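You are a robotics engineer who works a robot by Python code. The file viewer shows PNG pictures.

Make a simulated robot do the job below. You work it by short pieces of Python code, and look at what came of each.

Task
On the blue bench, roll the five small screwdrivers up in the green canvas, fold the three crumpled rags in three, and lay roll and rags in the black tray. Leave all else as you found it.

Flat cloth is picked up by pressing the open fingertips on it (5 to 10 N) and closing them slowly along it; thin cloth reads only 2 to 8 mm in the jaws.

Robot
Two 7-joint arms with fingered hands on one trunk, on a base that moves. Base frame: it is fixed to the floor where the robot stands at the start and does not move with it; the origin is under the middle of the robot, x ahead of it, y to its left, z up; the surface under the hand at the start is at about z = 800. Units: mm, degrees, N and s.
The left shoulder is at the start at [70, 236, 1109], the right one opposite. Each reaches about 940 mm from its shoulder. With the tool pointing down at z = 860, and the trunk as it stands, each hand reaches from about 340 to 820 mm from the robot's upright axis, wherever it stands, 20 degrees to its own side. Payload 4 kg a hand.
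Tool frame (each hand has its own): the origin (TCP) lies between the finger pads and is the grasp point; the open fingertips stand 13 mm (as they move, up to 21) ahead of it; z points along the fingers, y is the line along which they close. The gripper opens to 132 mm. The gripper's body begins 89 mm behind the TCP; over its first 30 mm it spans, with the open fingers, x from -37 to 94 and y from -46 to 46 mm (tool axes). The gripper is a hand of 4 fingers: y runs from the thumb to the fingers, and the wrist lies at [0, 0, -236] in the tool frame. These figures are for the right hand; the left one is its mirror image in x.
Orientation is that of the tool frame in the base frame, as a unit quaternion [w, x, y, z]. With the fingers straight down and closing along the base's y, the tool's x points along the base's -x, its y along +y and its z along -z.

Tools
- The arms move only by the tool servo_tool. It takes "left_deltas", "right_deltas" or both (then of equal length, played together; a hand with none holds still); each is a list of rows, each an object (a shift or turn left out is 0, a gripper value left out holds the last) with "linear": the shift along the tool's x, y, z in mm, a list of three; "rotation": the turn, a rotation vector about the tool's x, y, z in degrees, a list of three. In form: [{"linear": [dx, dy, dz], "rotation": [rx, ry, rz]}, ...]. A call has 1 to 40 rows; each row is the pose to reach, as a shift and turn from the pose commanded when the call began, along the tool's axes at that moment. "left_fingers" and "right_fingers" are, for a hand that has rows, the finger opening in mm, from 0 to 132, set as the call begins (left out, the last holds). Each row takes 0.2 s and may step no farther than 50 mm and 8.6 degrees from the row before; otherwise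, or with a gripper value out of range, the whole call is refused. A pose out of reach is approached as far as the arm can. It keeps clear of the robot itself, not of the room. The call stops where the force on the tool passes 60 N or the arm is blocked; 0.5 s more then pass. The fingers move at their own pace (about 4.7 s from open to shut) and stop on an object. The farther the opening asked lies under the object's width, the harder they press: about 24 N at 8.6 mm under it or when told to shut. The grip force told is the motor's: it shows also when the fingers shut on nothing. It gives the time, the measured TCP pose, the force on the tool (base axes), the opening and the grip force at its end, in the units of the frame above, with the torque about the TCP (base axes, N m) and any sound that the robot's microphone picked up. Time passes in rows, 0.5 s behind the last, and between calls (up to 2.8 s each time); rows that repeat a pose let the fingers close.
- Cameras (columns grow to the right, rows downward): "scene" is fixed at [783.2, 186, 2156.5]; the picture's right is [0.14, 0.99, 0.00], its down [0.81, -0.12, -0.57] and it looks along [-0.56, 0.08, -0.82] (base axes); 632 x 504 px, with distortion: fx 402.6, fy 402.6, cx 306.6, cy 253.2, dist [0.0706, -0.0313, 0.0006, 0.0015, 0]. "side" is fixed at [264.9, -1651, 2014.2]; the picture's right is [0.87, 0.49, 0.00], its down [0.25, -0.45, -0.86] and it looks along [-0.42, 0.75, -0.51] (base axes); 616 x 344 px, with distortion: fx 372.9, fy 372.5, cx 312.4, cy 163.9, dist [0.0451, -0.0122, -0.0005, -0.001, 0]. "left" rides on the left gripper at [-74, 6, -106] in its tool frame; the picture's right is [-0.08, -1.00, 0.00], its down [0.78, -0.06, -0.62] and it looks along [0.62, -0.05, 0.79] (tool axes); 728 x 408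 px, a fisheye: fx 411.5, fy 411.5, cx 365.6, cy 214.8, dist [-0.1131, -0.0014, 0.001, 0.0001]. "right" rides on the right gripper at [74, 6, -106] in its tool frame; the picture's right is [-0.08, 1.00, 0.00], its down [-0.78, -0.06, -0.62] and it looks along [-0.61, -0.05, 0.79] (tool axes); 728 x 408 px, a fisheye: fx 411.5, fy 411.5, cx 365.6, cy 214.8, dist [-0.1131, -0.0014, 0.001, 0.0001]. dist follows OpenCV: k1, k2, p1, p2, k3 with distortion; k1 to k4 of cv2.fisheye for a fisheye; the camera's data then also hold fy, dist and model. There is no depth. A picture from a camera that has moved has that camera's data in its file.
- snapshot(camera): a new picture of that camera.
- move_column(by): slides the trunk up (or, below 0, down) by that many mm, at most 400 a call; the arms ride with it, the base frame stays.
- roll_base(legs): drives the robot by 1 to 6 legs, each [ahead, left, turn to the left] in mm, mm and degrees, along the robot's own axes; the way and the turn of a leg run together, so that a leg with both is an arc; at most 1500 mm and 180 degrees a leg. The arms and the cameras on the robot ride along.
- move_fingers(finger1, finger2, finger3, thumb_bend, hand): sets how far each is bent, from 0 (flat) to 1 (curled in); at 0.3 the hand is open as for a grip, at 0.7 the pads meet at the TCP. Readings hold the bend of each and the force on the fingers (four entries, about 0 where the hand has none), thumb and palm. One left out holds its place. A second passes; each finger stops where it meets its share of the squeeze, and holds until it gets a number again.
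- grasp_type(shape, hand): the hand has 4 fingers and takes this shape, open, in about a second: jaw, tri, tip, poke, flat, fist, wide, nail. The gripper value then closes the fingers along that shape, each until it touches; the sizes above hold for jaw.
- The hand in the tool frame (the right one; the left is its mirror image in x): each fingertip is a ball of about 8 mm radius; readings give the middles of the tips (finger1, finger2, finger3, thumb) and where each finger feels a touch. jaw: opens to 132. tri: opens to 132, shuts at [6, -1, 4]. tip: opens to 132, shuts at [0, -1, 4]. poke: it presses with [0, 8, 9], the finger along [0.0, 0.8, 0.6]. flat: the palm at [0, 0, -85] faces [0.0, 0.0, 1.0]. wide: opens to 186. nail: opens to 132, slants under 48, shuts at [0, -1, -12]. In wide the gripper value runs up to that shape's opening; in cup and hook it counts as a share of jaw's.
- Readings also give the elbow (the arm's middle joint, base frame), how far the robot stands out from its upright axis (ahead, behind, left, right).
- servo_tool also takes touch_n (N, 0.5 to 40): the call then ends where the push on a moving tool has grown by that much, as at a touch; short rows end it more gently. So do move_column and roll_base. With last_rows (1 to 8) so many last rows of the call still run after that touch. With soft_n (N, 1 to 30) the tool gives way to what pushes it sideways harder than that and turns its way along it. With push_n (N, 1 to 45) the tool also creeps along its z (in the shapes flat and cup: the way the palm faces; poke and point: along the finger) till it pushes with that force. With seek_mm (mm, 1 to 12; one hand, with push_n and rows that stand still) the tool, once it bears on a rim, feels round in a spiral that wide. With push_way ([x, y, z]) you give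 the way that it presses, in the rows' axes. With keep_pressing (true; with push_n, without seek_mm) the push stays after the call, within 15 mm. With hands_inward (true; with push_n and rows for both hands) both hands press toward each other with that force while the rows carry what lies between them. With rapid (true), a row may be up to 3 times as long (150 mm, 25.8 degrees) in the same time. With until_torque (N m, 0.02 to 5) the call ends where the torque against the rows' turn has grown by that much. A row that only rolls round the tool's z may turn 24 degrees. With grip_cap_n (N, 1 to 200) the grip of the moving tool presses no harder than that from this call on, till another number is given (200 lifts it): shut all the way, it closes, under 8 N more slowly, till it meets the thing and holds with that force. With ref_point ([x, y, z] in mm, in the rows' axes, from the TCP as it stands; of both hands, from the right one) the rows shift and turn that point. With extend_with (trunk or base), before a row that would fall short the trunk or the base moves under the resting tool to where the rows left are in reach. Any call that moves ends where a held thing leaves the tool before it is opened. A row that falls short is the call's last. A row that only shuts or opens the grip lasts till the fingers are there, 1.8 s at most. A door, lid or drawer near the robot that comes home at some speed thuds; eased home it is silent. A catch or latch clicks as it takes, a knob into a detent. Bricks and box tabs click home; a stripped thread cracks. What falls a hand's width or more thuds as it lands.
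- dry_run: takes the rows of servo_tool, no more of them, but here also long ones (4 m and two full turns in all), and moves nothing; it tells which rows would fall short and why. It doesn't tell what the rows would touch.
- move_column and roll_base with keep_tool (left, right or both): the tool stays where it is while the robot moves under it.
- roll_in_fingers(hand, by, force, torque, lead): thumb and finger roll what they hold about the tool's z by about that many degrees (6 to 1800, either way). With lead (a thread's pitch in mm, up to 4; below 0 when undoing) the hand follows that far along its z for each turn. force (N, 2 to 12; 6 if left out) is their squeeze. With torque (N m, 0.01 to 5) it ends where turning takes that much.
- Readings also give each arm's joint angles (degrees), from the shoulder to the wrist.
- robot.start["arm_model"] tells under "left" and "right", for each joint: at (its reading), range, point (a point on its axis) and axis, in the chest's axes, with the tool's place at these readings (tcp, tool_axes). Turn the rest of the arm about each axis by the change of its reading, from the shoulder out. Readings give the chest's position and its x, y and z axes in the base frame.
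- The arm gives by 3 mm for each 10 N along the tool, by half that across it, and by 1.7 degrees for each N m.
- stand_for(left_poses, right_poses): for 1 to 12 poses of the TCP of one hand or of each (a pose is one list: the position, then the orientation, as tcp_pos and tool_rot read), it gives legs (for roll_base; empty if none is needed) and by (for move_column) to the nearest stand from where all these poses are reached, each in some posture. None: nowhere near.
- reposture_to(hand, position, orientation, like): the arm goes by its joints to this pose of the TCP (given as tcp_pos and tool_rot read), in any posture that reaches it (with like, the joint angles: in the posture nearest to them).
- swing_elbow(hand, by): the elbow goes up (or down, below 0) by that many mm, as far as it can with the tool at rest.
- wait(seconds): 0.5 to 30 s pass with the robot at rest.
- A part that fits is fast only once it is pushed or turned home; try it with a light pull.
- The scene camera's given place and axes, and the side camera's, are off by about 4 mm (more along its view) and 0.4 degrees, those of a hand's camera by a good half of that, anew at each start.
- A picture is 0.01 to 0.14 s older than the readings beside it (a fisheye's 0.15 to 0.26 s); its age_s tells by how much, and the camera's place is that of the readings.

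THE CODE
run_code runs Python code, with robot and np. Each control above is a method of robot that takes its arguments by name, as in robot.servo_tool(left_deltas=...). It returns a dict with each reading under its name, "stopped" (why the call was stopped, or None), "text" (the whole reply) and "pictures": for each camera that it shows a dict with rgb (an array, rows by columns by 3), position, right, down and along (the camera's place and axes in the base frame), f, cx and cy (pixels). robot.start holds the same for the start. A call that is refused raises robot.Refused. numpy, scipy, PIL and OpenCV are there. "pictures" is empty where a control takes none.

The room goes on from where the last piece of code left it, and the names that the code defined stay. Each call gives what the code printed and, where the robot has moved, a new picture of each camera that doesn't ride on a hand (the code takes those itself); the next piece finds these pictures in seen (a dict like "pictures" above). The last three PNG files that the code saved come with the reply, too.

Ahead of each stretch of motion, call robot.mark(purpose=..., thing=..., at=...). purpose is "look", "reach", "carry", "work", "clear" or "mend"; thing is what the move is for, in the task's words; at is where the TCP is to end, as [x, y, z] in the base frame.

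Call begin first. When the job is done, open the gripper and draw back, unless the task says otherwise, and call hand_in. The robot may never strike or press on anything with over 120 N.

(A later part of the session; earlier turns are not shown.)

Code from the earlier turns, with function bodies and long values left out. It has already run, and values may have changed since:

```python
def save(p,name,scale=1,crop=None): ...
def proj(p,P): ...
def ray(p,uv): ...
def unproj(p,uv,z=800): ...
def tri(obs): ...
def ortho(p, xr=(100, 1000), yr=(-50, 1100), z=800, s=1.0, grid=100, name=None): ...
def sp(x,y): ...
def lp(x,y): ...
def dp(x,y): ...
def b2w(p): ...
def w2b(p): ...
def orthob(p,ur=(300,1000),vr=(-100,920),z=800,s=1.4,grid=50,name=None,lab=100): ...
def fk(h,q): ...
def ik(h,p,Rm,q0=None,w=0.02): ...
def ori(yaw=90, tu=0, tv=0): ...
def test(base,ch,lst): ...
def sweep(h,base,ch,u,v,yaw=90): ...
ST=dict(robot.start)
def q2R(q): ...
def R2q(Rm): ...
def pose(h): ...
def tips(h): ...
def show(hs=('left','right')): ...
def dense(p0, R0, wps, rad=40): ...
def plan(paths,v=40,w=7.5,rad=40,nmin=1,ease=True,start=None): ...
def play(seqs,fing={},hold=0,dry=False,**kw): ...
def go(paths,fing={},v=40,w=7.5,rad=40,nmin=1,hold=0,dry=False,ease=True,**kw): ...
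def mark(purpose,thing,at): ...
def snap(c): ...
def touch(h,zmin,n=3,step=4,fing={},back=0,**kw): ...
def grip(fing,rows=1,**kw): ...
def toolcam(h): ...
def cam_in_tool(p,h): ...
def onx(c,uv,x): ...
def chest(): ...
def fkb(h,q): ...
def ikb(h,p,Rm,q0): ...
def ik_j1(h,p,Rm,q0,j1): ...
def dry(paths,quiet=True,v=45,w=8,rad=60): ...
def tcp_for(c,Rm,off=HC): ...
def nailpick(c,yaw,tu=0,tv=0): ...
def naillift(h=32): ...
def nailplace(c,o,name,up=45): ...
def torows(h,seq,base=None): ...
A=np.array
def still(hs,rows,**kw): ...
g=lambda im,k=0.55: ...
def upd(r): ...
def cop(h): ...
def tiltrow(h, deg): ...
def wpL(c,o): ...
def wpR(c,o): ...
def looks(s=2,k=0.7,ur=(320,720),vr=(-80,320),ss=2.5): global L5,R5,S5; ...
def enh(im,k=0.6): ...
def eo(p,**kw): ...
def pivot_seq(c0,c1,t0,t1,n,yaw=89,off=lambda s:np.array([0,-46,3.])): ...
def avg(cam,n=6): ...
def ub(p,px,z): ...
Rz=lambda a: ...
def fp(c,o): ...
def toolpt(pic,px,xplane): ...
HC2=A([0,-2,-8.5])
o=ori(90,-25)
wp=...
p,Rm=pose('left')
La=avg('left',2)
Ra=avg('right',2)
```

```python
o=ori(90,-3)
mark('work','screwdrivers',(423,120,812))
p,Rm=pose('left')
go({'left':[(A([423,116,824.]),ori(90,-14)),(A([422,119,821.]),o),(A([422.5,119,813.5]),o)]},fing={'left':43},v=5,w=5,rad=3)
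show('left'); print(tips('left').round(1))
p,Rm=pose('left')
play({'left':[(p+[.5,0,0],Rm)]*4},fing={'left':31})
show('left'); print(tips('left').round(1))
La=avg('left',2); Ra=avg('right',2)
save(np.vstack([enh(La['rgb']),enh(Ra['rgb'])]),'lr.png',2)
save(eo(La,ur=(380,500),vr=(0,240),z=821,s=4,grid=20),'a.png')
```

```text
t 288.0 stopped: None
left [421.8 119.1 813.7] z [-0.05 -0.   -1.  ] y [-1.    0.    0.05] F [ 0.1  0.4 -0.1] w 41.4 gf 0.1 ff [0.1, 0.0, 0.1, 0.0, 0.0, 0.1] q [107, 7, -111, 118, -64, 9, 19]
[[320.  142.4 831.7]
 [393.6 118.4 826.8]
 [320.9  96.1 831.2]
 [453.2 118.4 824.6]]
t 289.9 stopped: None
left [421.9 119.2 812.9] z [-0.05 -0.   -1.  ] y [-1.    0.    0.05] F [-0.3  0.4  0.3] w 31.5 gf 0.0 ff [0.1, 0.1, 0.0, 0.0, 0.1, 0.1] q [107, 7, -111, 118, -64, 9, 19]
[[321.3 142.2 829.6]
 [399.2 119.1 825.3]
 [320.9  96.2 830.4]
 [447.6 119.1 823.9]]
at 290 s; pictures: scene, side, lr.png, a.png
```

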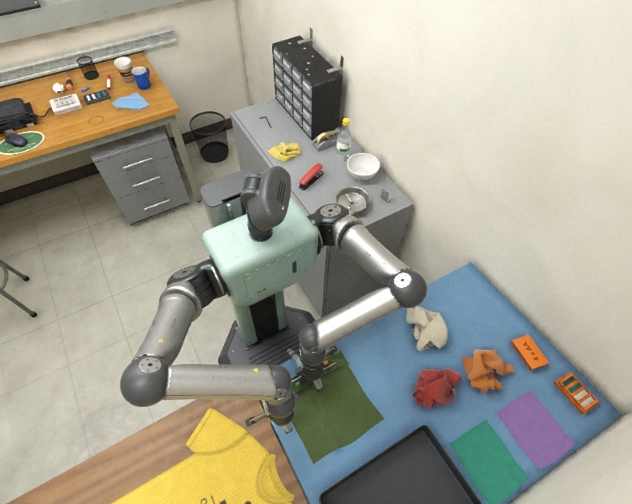

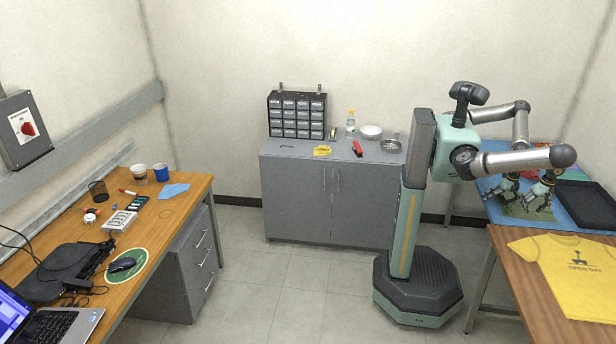

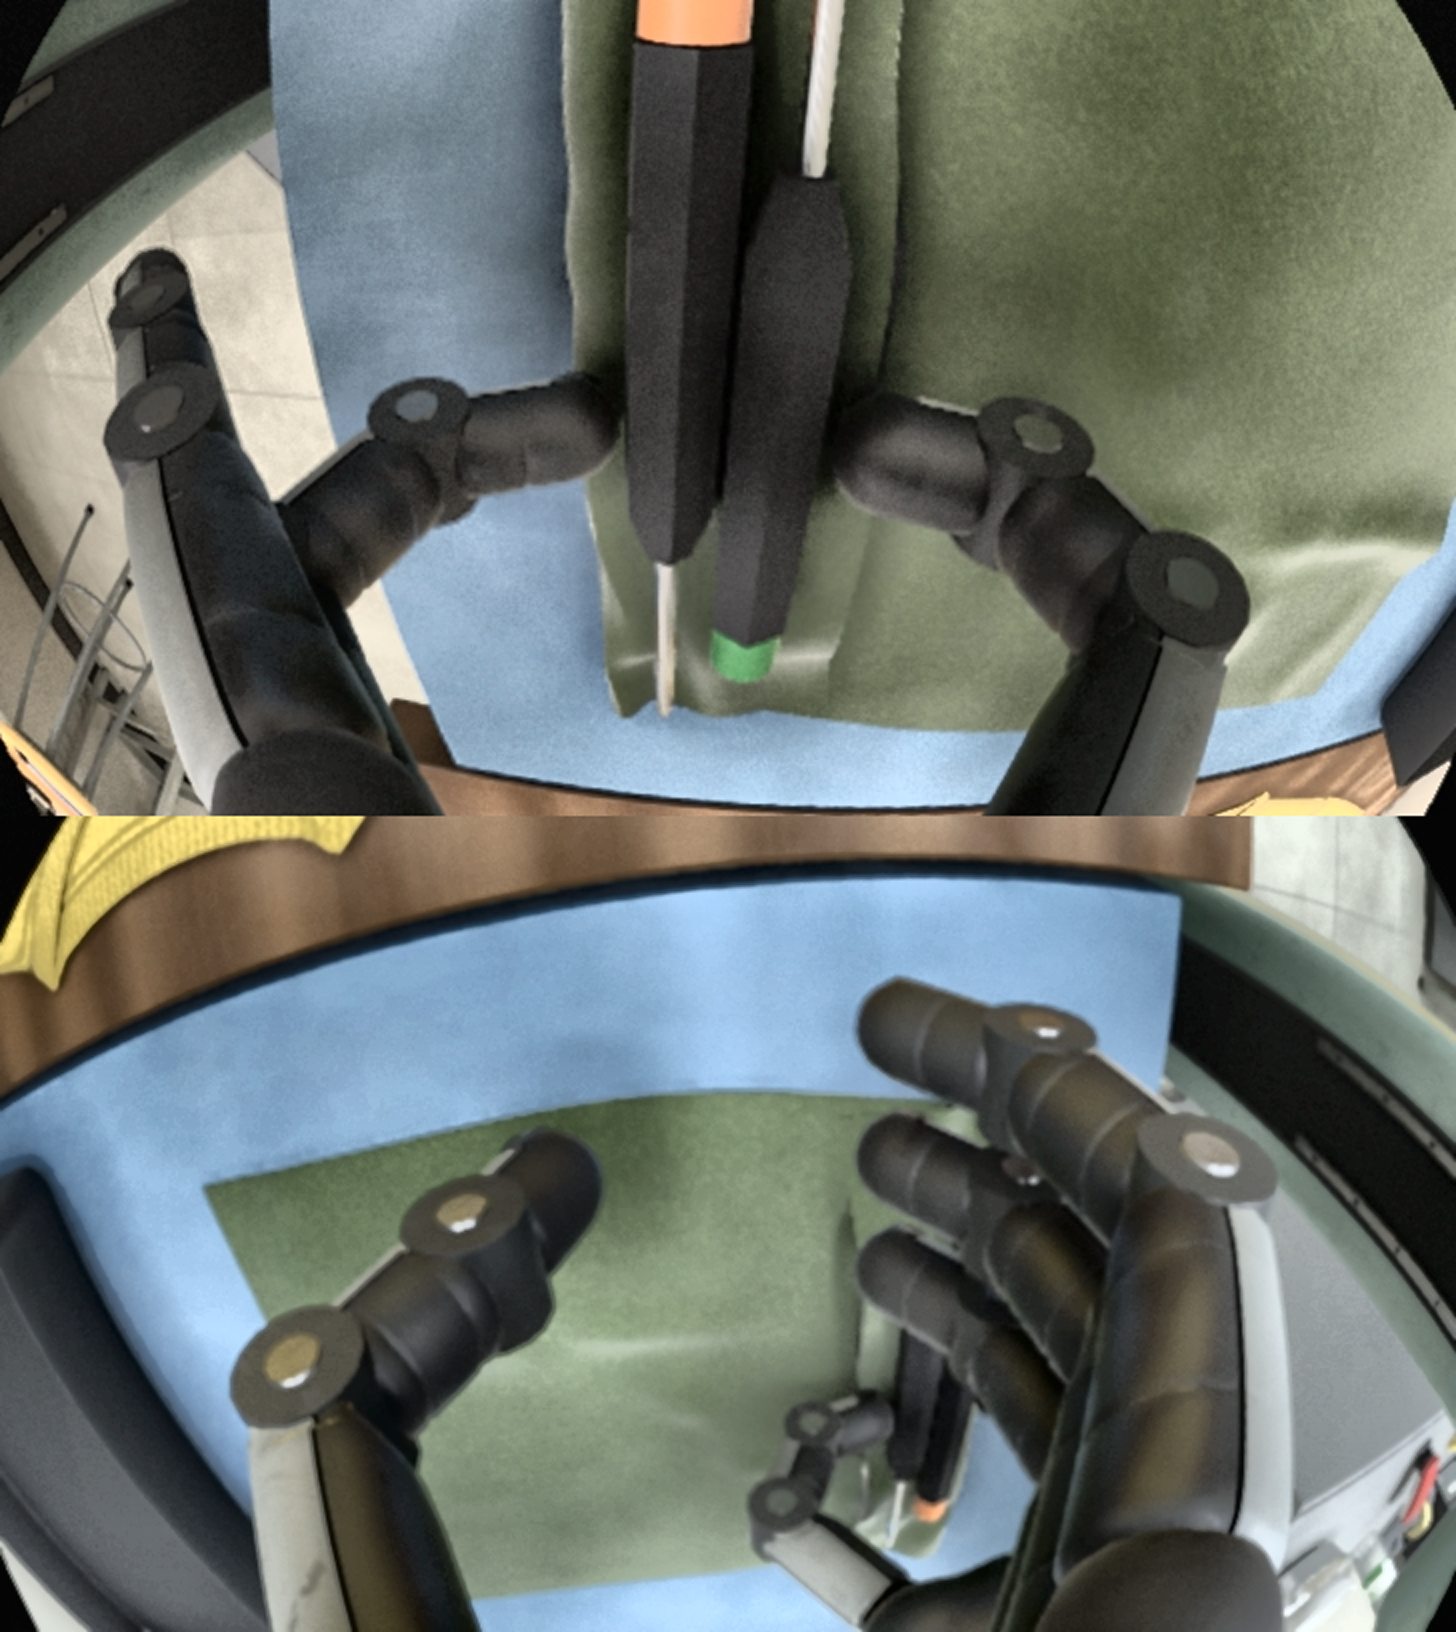

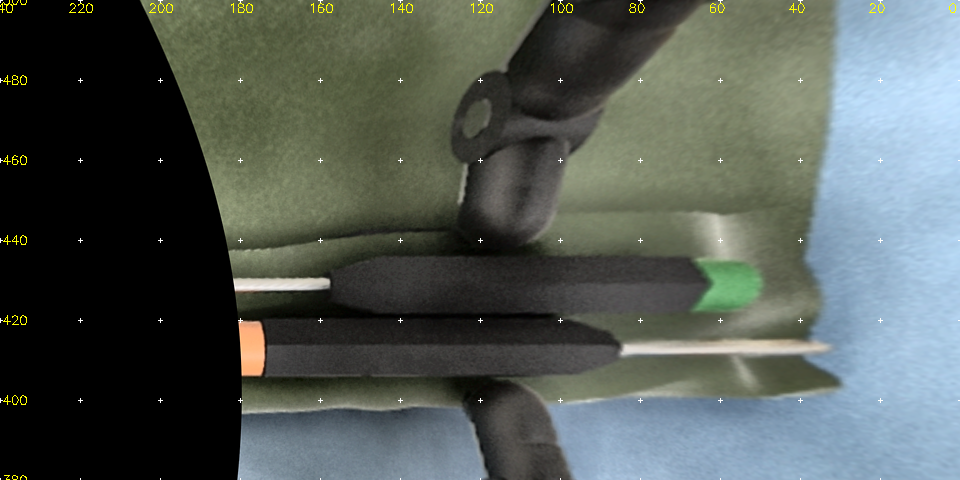

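```python
p,Rm=pose('left')
mark('clear','screwdrivers',p+[5,0,40])
play({'left':[(p+[2,0,.5],Rm),(p+[4,0,1],Rm),(p+[5.5,0,1.2],Rm),(p+[5.5,0,1.2],Rm),(p+[4.5,0,4],Rm),(p+[4,0,12],Rm),(p+[4,0,24],Rm),(p+[4,0,30],Rm)]})
show('left'); print(tips('left').round(1))
La=avg('left',2); Ra=avg('right',2); Sa=avg('scene',2)
save(np.vstack([enh(La['rgb']),enh(Ra['rgb'])]),'lr.png',2)
save(np.hstack([eo(La,ur=(380,500),vr=(0,240),z=821,s=3.3,grid=20),eo(Sa,ur=(380,500),vr=(0,240),z=821,s=3.3,grid=20)]),'a.png')
```

```text
t 291.9 stopped: None
left [426.6 119.3 843. ] z [-0.05 -0.   -1.  ] y [-1.    0.    0.05] F [0.2 0.2 0.2] w 31.5 gf 0.2 ff [0.0, 0.0, 0.0, 0.0, 0.0, 0.0] q [111, 8, -109, 118, -65, 13, 19]
[[326.8 141.4 858.9]
 [404.  119.2 855.4]
 [325.6  96.3 860.5]
 [452.4 119.2 854. ]]
at 292 s; pictures: scene, side, lr.png, a.png
```

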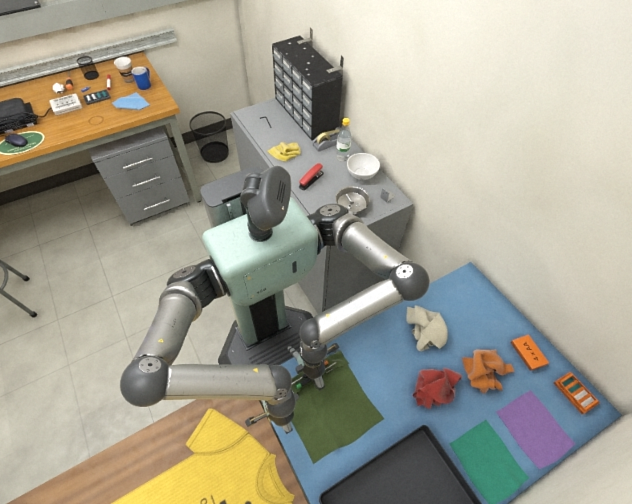

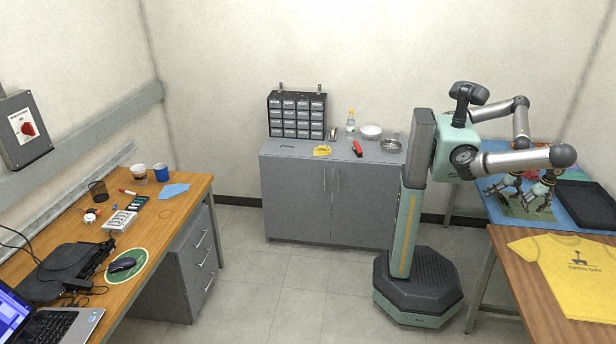

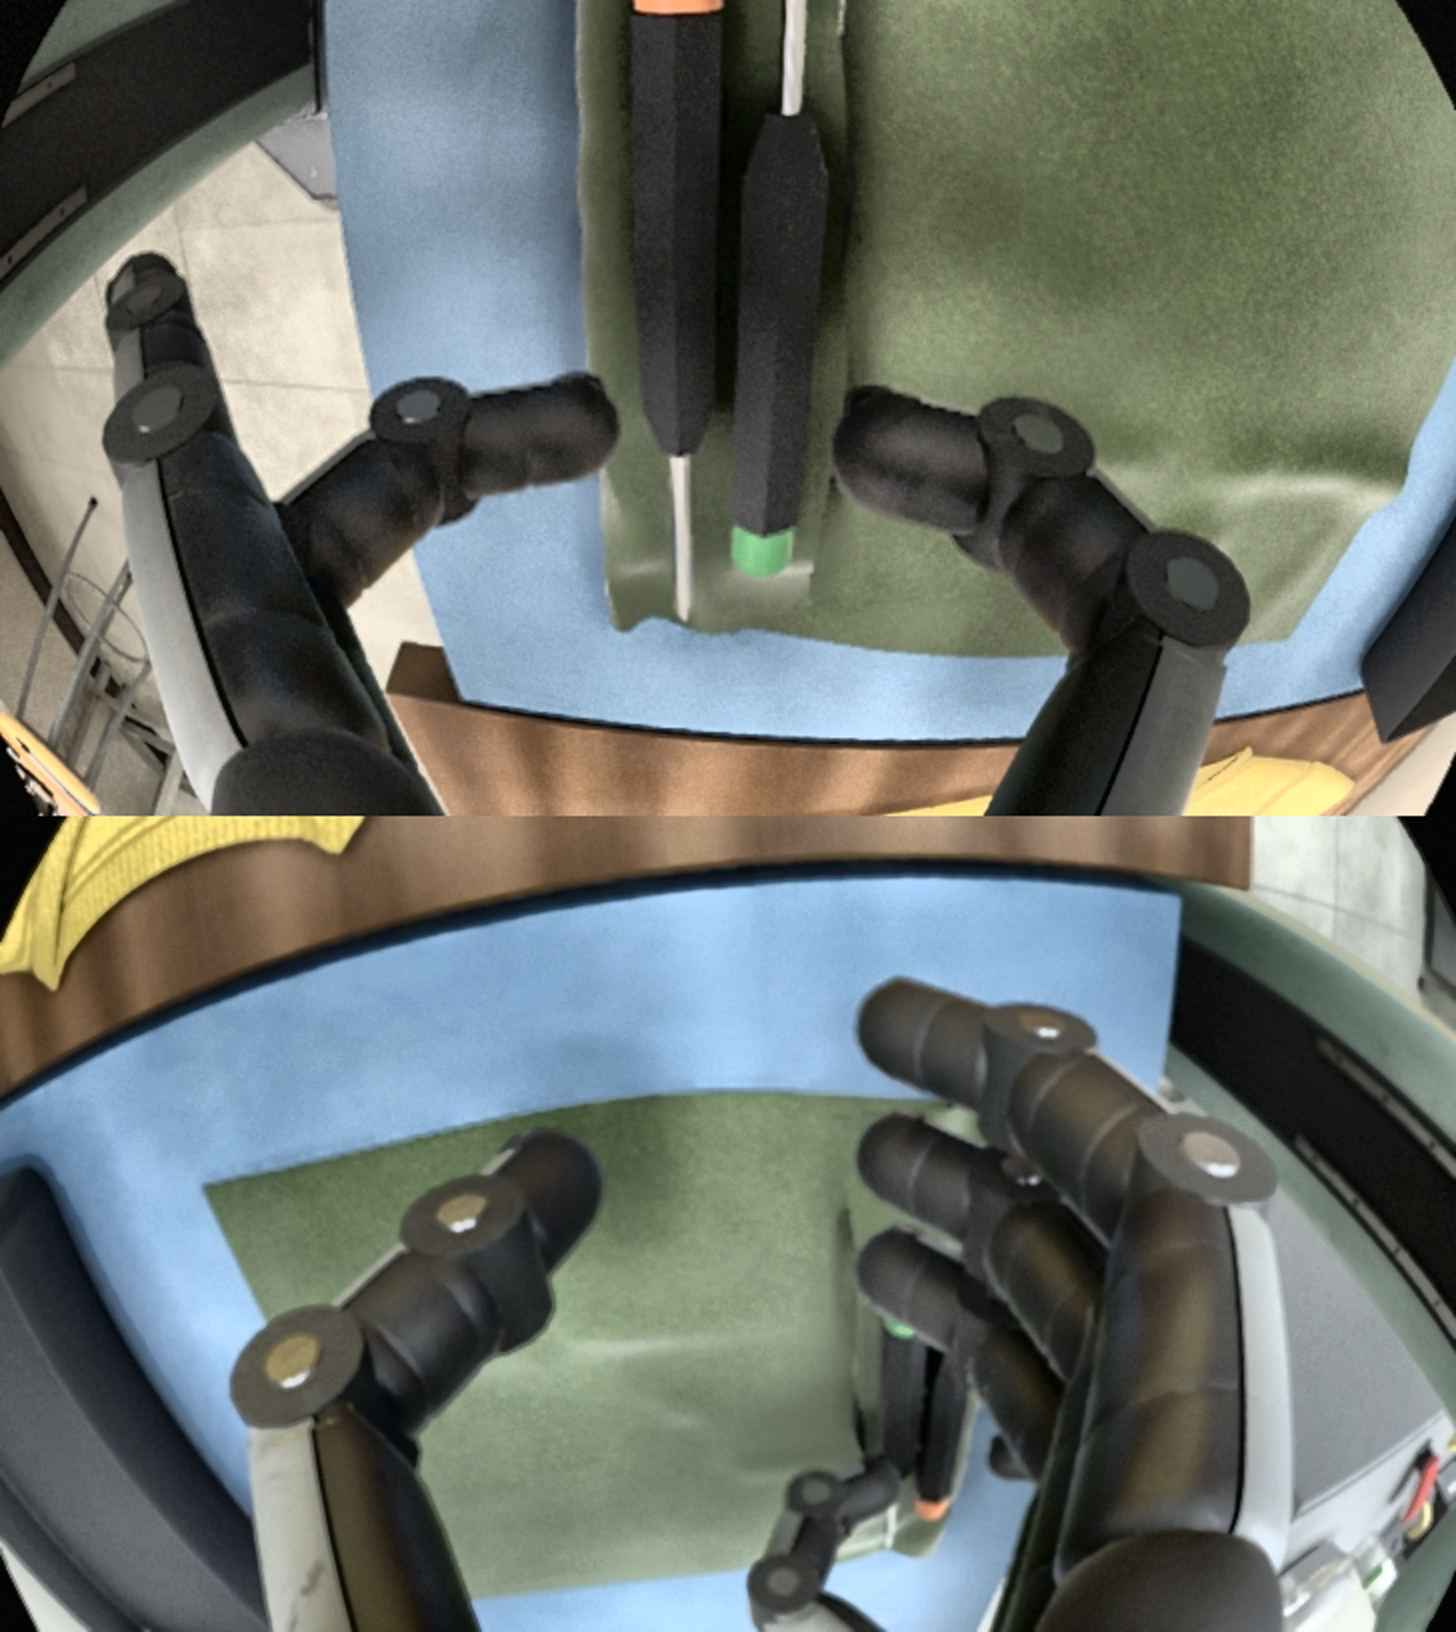

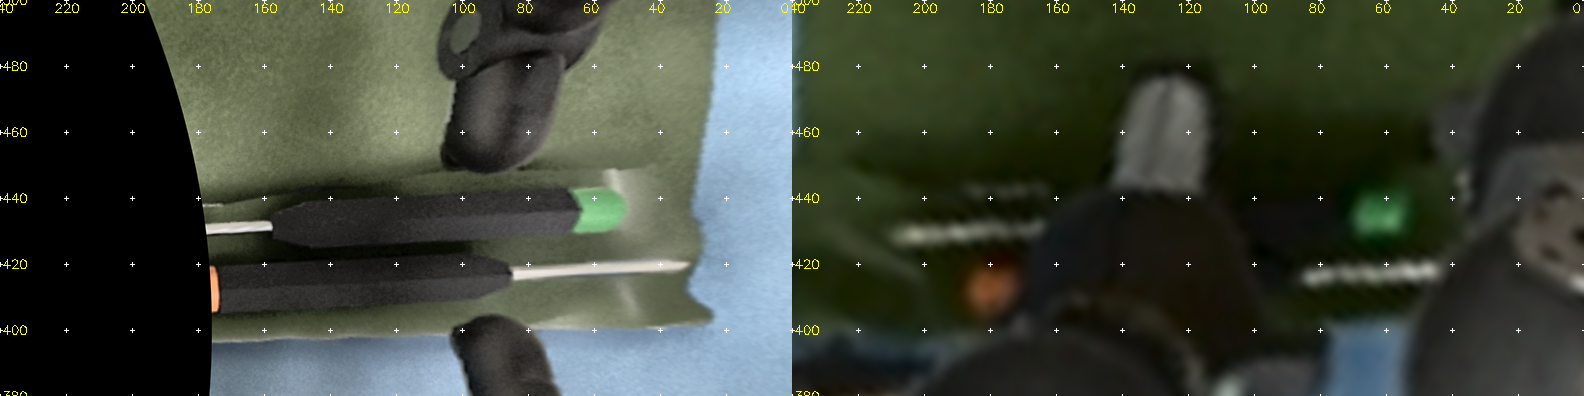

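```python
o=ori(90,-2)
mark('reach','green canvas',(611,215,817))
pl,Rl=pose('left'); pr,Rr=pose('right')
go({'left':[(pl+[15,10,18],Rl),(A([530,190,872.]),o)],'right':[(pr+[15,5,0],Rr),(A([545,10,880.]),o)]},fing={'right':47},v=26,rad=15)
upd(robot.grasp_type(shape='jaw',hand='left'))
go({'left':[(A([600,213,868.]),o),(A([611,215,828.]),o)],'right':[(A([600,32,868.]),o),(A([611,35,830.]),o)]},fing={'left':47},nmin=15,rad=25)
show(); print(tips('left').round(1)); print(tips('right').round(1))
La=avg('left',2); Ra=avg('right',2); Sa=avg('scene',2)
save(np.vstack([enh(La['rgb']),enh(Ra['rgb'])]),'lr.png',2)
save(np.hstack([eo(La,ur=(380,700),vr=(-30,280),z=801,s=2.6,grid=20),eo(Ra,ur=(380,700),vr=(-30,280),z=801,s=2.6,grid=20)]),'a.png')
```

```text
t 298.9 stopped: None
left [610.5 215.3 827.5] z [-0.03 -0.   -1.  ] y [-1.    0.    0.03] F [-0.1  0.3 -0.2] w 46.7 gf 0.0 ff [0.0, 0.0, 0.1, 0.0, 0.0, 0.0] q [109, 15, -122, 90, -64, 20, -16]
right [611.2  34.8 830.6] z [-0.04 -0.   -1.  ] y [-1.    0.    0.04] F [ 0.   0.1 -1. ] w 46.0 gf 0.2 ff [0.1, 0.0, 0.0, 0.1, 0.0, 0.0] q [113, 15, -126, 92, -60, 23, -14]
[[579.5 238.6 823.5]
 [579.7 215.5 823.2]
 [579.3 192.1 824.1]
 [643.2 215.  822.7]]
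[[580.4  11.5 827.1]
 [580.   35.6 825.9]
 [579.9  57.6 827. ]
 [643.8  34.8 826. ]]
at 299 s; pictures: scene, side, lr.png, a.png
```

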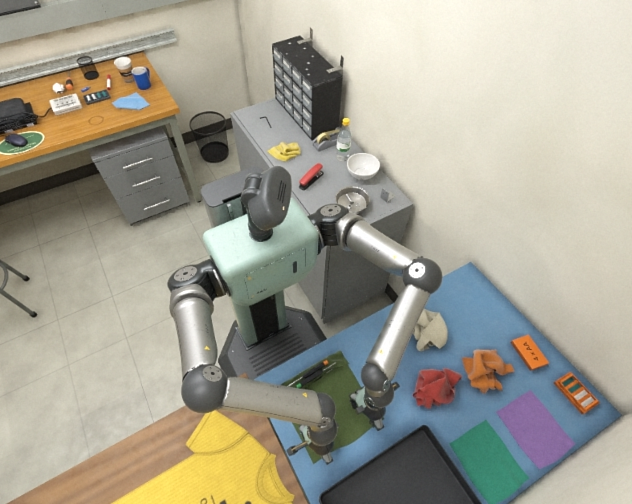

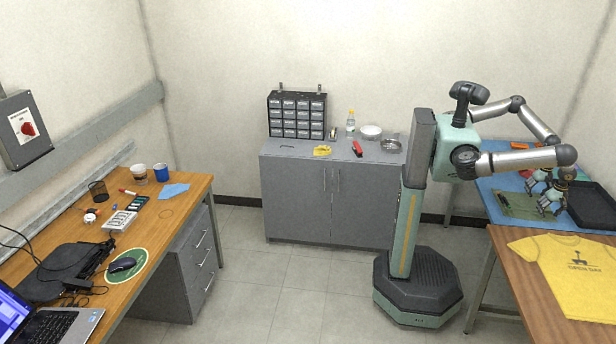

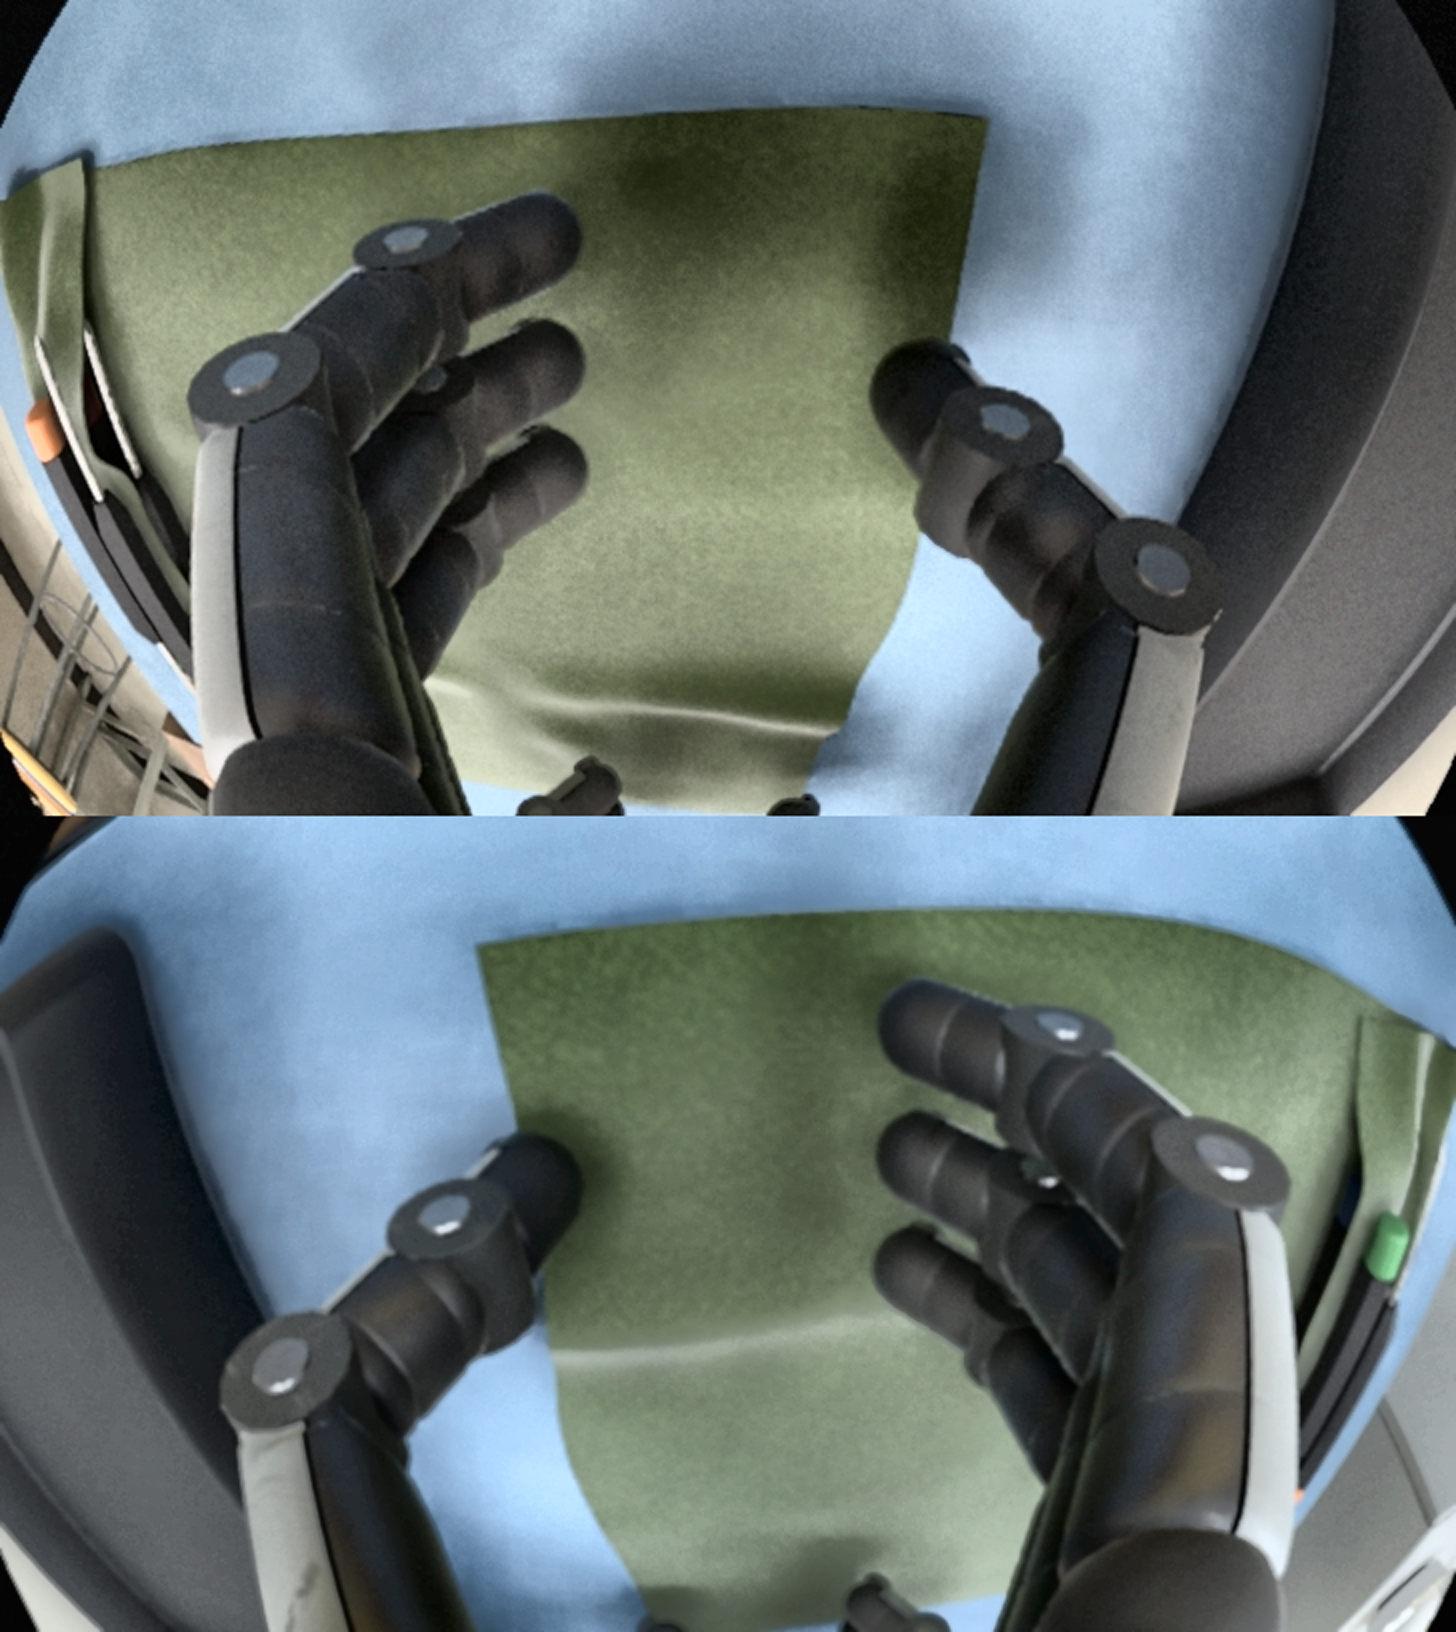

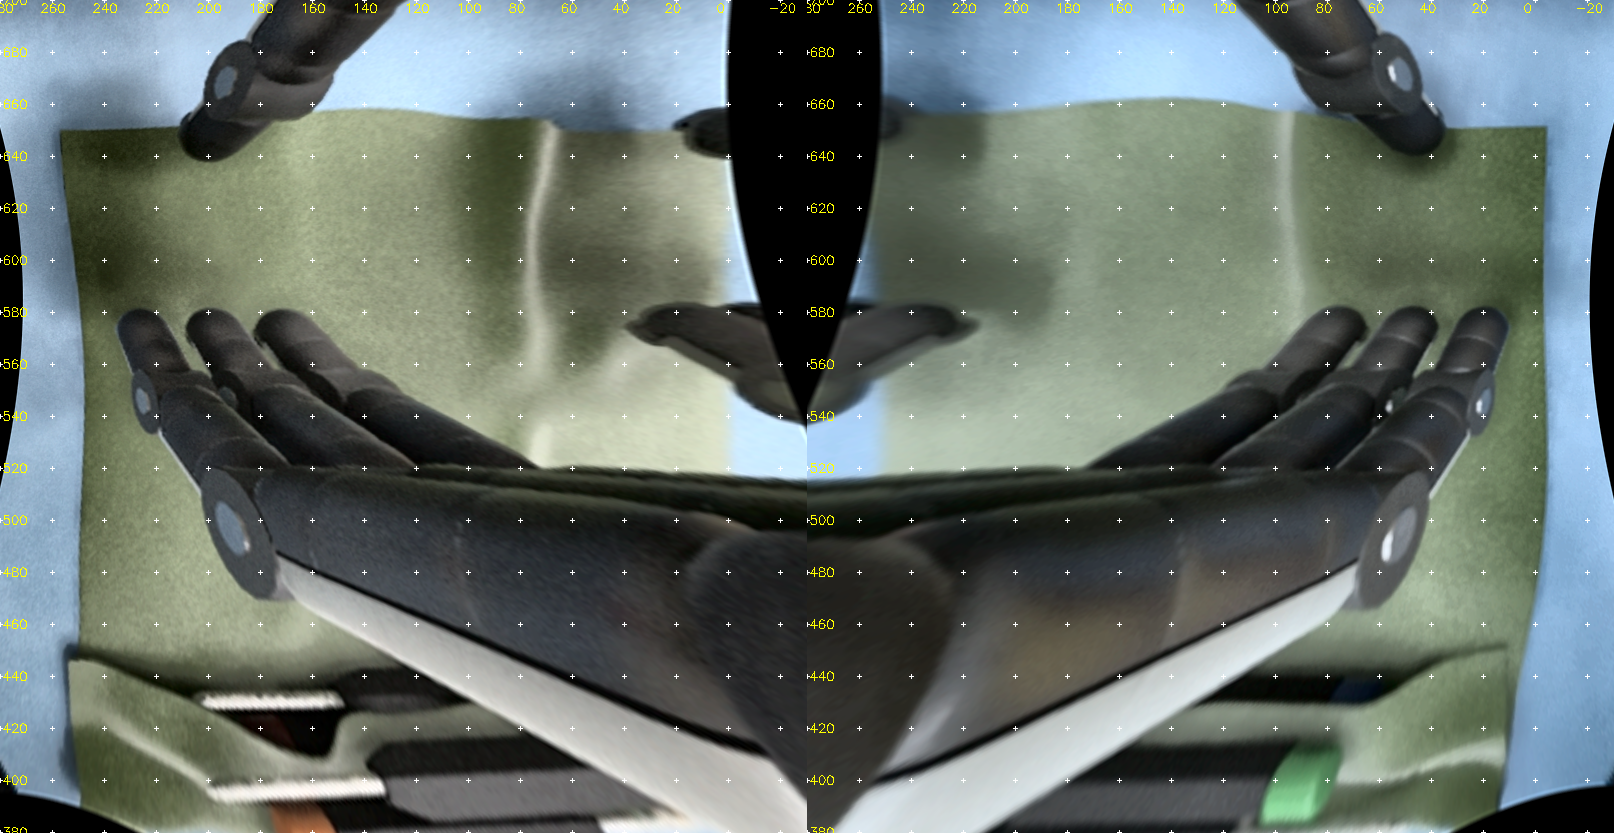

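```python
o=ori(90,-2)
go({'left':[(A([610,215,816.5]),o)],'right':[(A([610,35,819.]),o)]},v=7)
still(['left','right'],4,push_n=8.5); show(); print(cop('left'),cop('right'))
grip({'left':0,'right':0},rows=3,push_n=8.5,grip_cap_n=18); show()
print(tips('left').round(1)); print(tips('right').round(1))
La=avg('left',2); Ra=avg('right',2); Sa=avg('scene',2)
save(np.vstack([enh(La['rgb']),enh(Ra['rgb'])]),'lr.png',2)
save(eo(Sa,ur=(380,700),vr=(-30,280),z=815,s=3,grid=20),'a.png')
```

```text
t 301.3 stopped: None
left [610.6 215.  814.9] z [-0.02  0.   -1.  ] y [-1.   -0.01  0.02] F [0.3 2.2 9.4] w 47.1 gf 0.2 ff [0.1, 0.0, 0.1, 0.0, 0.0, 0.1] q [108, 15, -122, 90, -64, 19, -15]
right [610.3  35.6 818.3] z [-0.02  0.   -1.  ] y [-1.    0.    0.02] F [ 0.4 -0.4  8.2] w 47.1 gf 0.1 ff [0.0, 0.0, 0.0, 0.1, 1.5, 0.1] q [111, 15, -127, 92, -58, 20, -14]
(array([0.3, 2.2, 9.4]), array([-0.059, -0.374,  0.07 ]), array([40., -6.])) (array([ 0.4, -0.4,  8.2]), array([-0.028, -0.322,  0.   ]), array([39., -3.]))
t 305.7 stopped: None
left [609.4 213.8 812.8] z [-0.04  0.   -1.  ] y [-1.   -0.    0.04] F [-0.6 -0.7  8.4] w 4.6 gf 17.9 ff [0.0, 0.0, 0.1, 0.0, 0.1, 0.1] q [108, 14, -122, 89, -63, 19, -16]
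right [609.3  35.  815.7] z [-0.03  0.01 -1.  ] y [-1.    0.    0.03] F [0.3 0.1 9.2] w 6.5 gf 18.0 ff [0.0, 0.0, 0.1, 0.0, 0.0, 0.0] q [111, 15, -127, 92, -58, 21, -14]
[[618.4 237.  811.8]
 [611.2 213.5 808.3]
 [618.6 190.9 811.5]
 [624.4 214.1 812.5]]
[[618.5  11.5 814.8]
 [608.4  35.2 812.3]
 [617.5  58.2 814.8]
 [623.2  35.3 814.4]]
at 306 s; pictures: scene, side, lr.png, a.png
```

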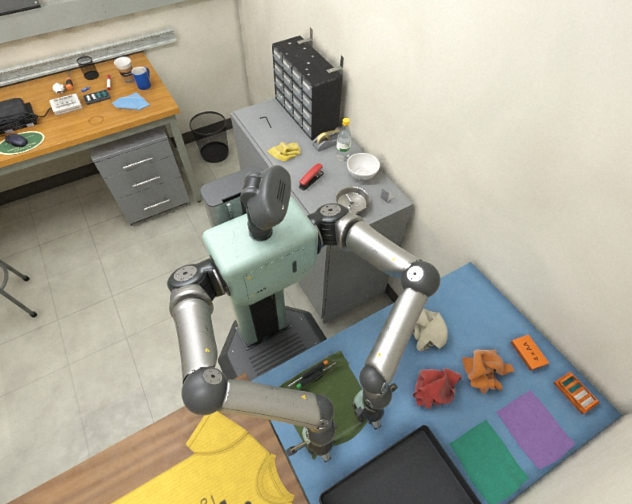

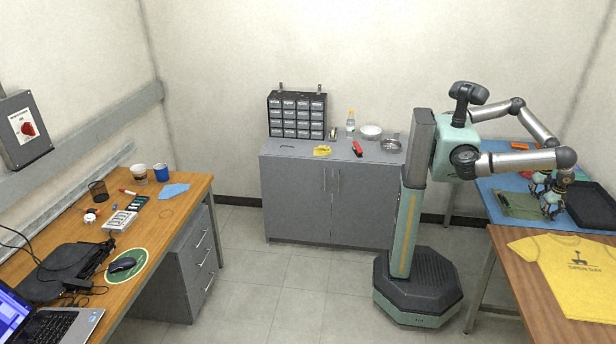

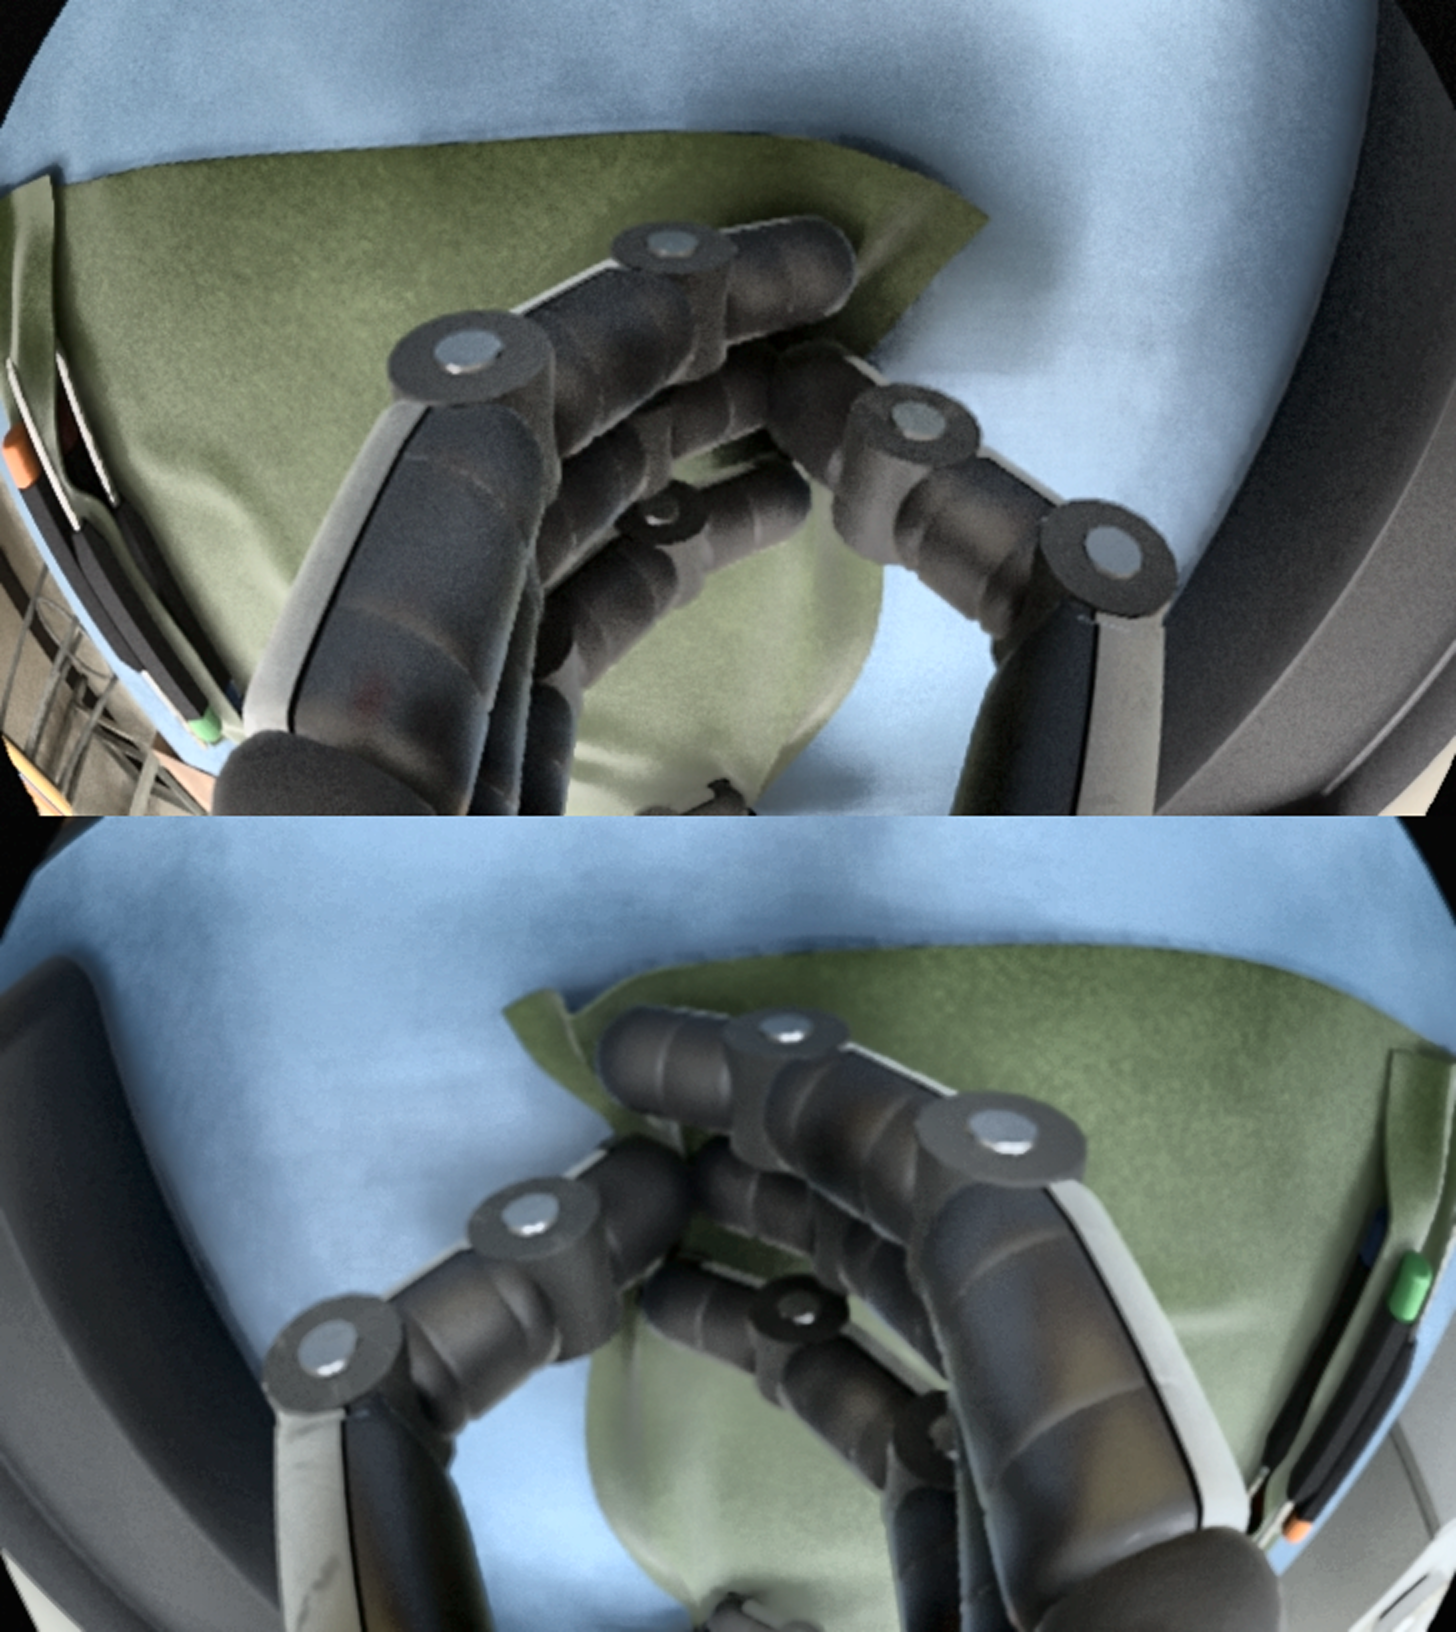

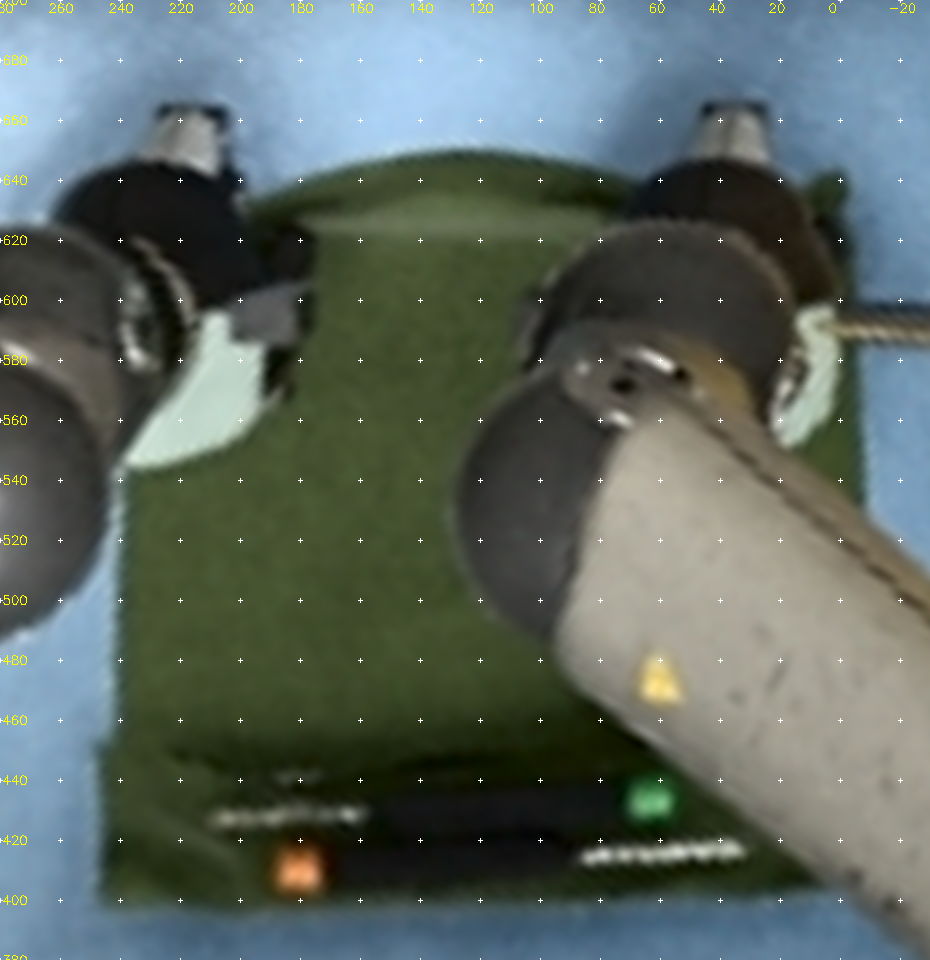

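```python
pl,Rl=pose('left'); pr,Rr=pose('right')
mark('work','green canvas',(345,215,855))
o=ori(90,-2)
go({'left':[(A([600,214.5,828.]),o),(A([565,215,864.]),o)],'right':[(A([600,35,830.]),o),(A([565,34,866.]),o)]},v=10,rad=8)
show()
La=avg('left',2); Ra=avg('right',2); Sa=avg('scene',2)
save(np.vstack([enh(La['rgb']),enh(Ra['rgb'])]),'lr.png',2)
```

```text
STOP: stopped in row 4 (left hand): the held thing left the tool; the commanded pose is now the measured one
t 306.8 stopped: stopped in row 4 (left hand): the held thing left the tool; the commanded pose is now the measured one
left [592.3 215.8 832.2] z [-0.04  0.   -1.  ] y [-1.   -0.    0.04] F [-0.2  0.3  0.2] w 1.9 gf 0.2 ff [0.1, 0.0, 0.0, 0.0, 0.0, 0.1] q [110, 17, -120, 95, -65, 19, -13]
right [592.3  34.3 834.1] z [-0.03 -0.   -1.  ] y [-1.    0.    0.03] F [ 0.2  0.2 -1. ] w 3.0 gf 17.9 ff [0.1, 0.0, 0.0, 0.0, 0.1, 0.0] q [114, 17, -125, 97, -60, 21, -12]
at 307 s; pictures: scene, side, lr.png
```

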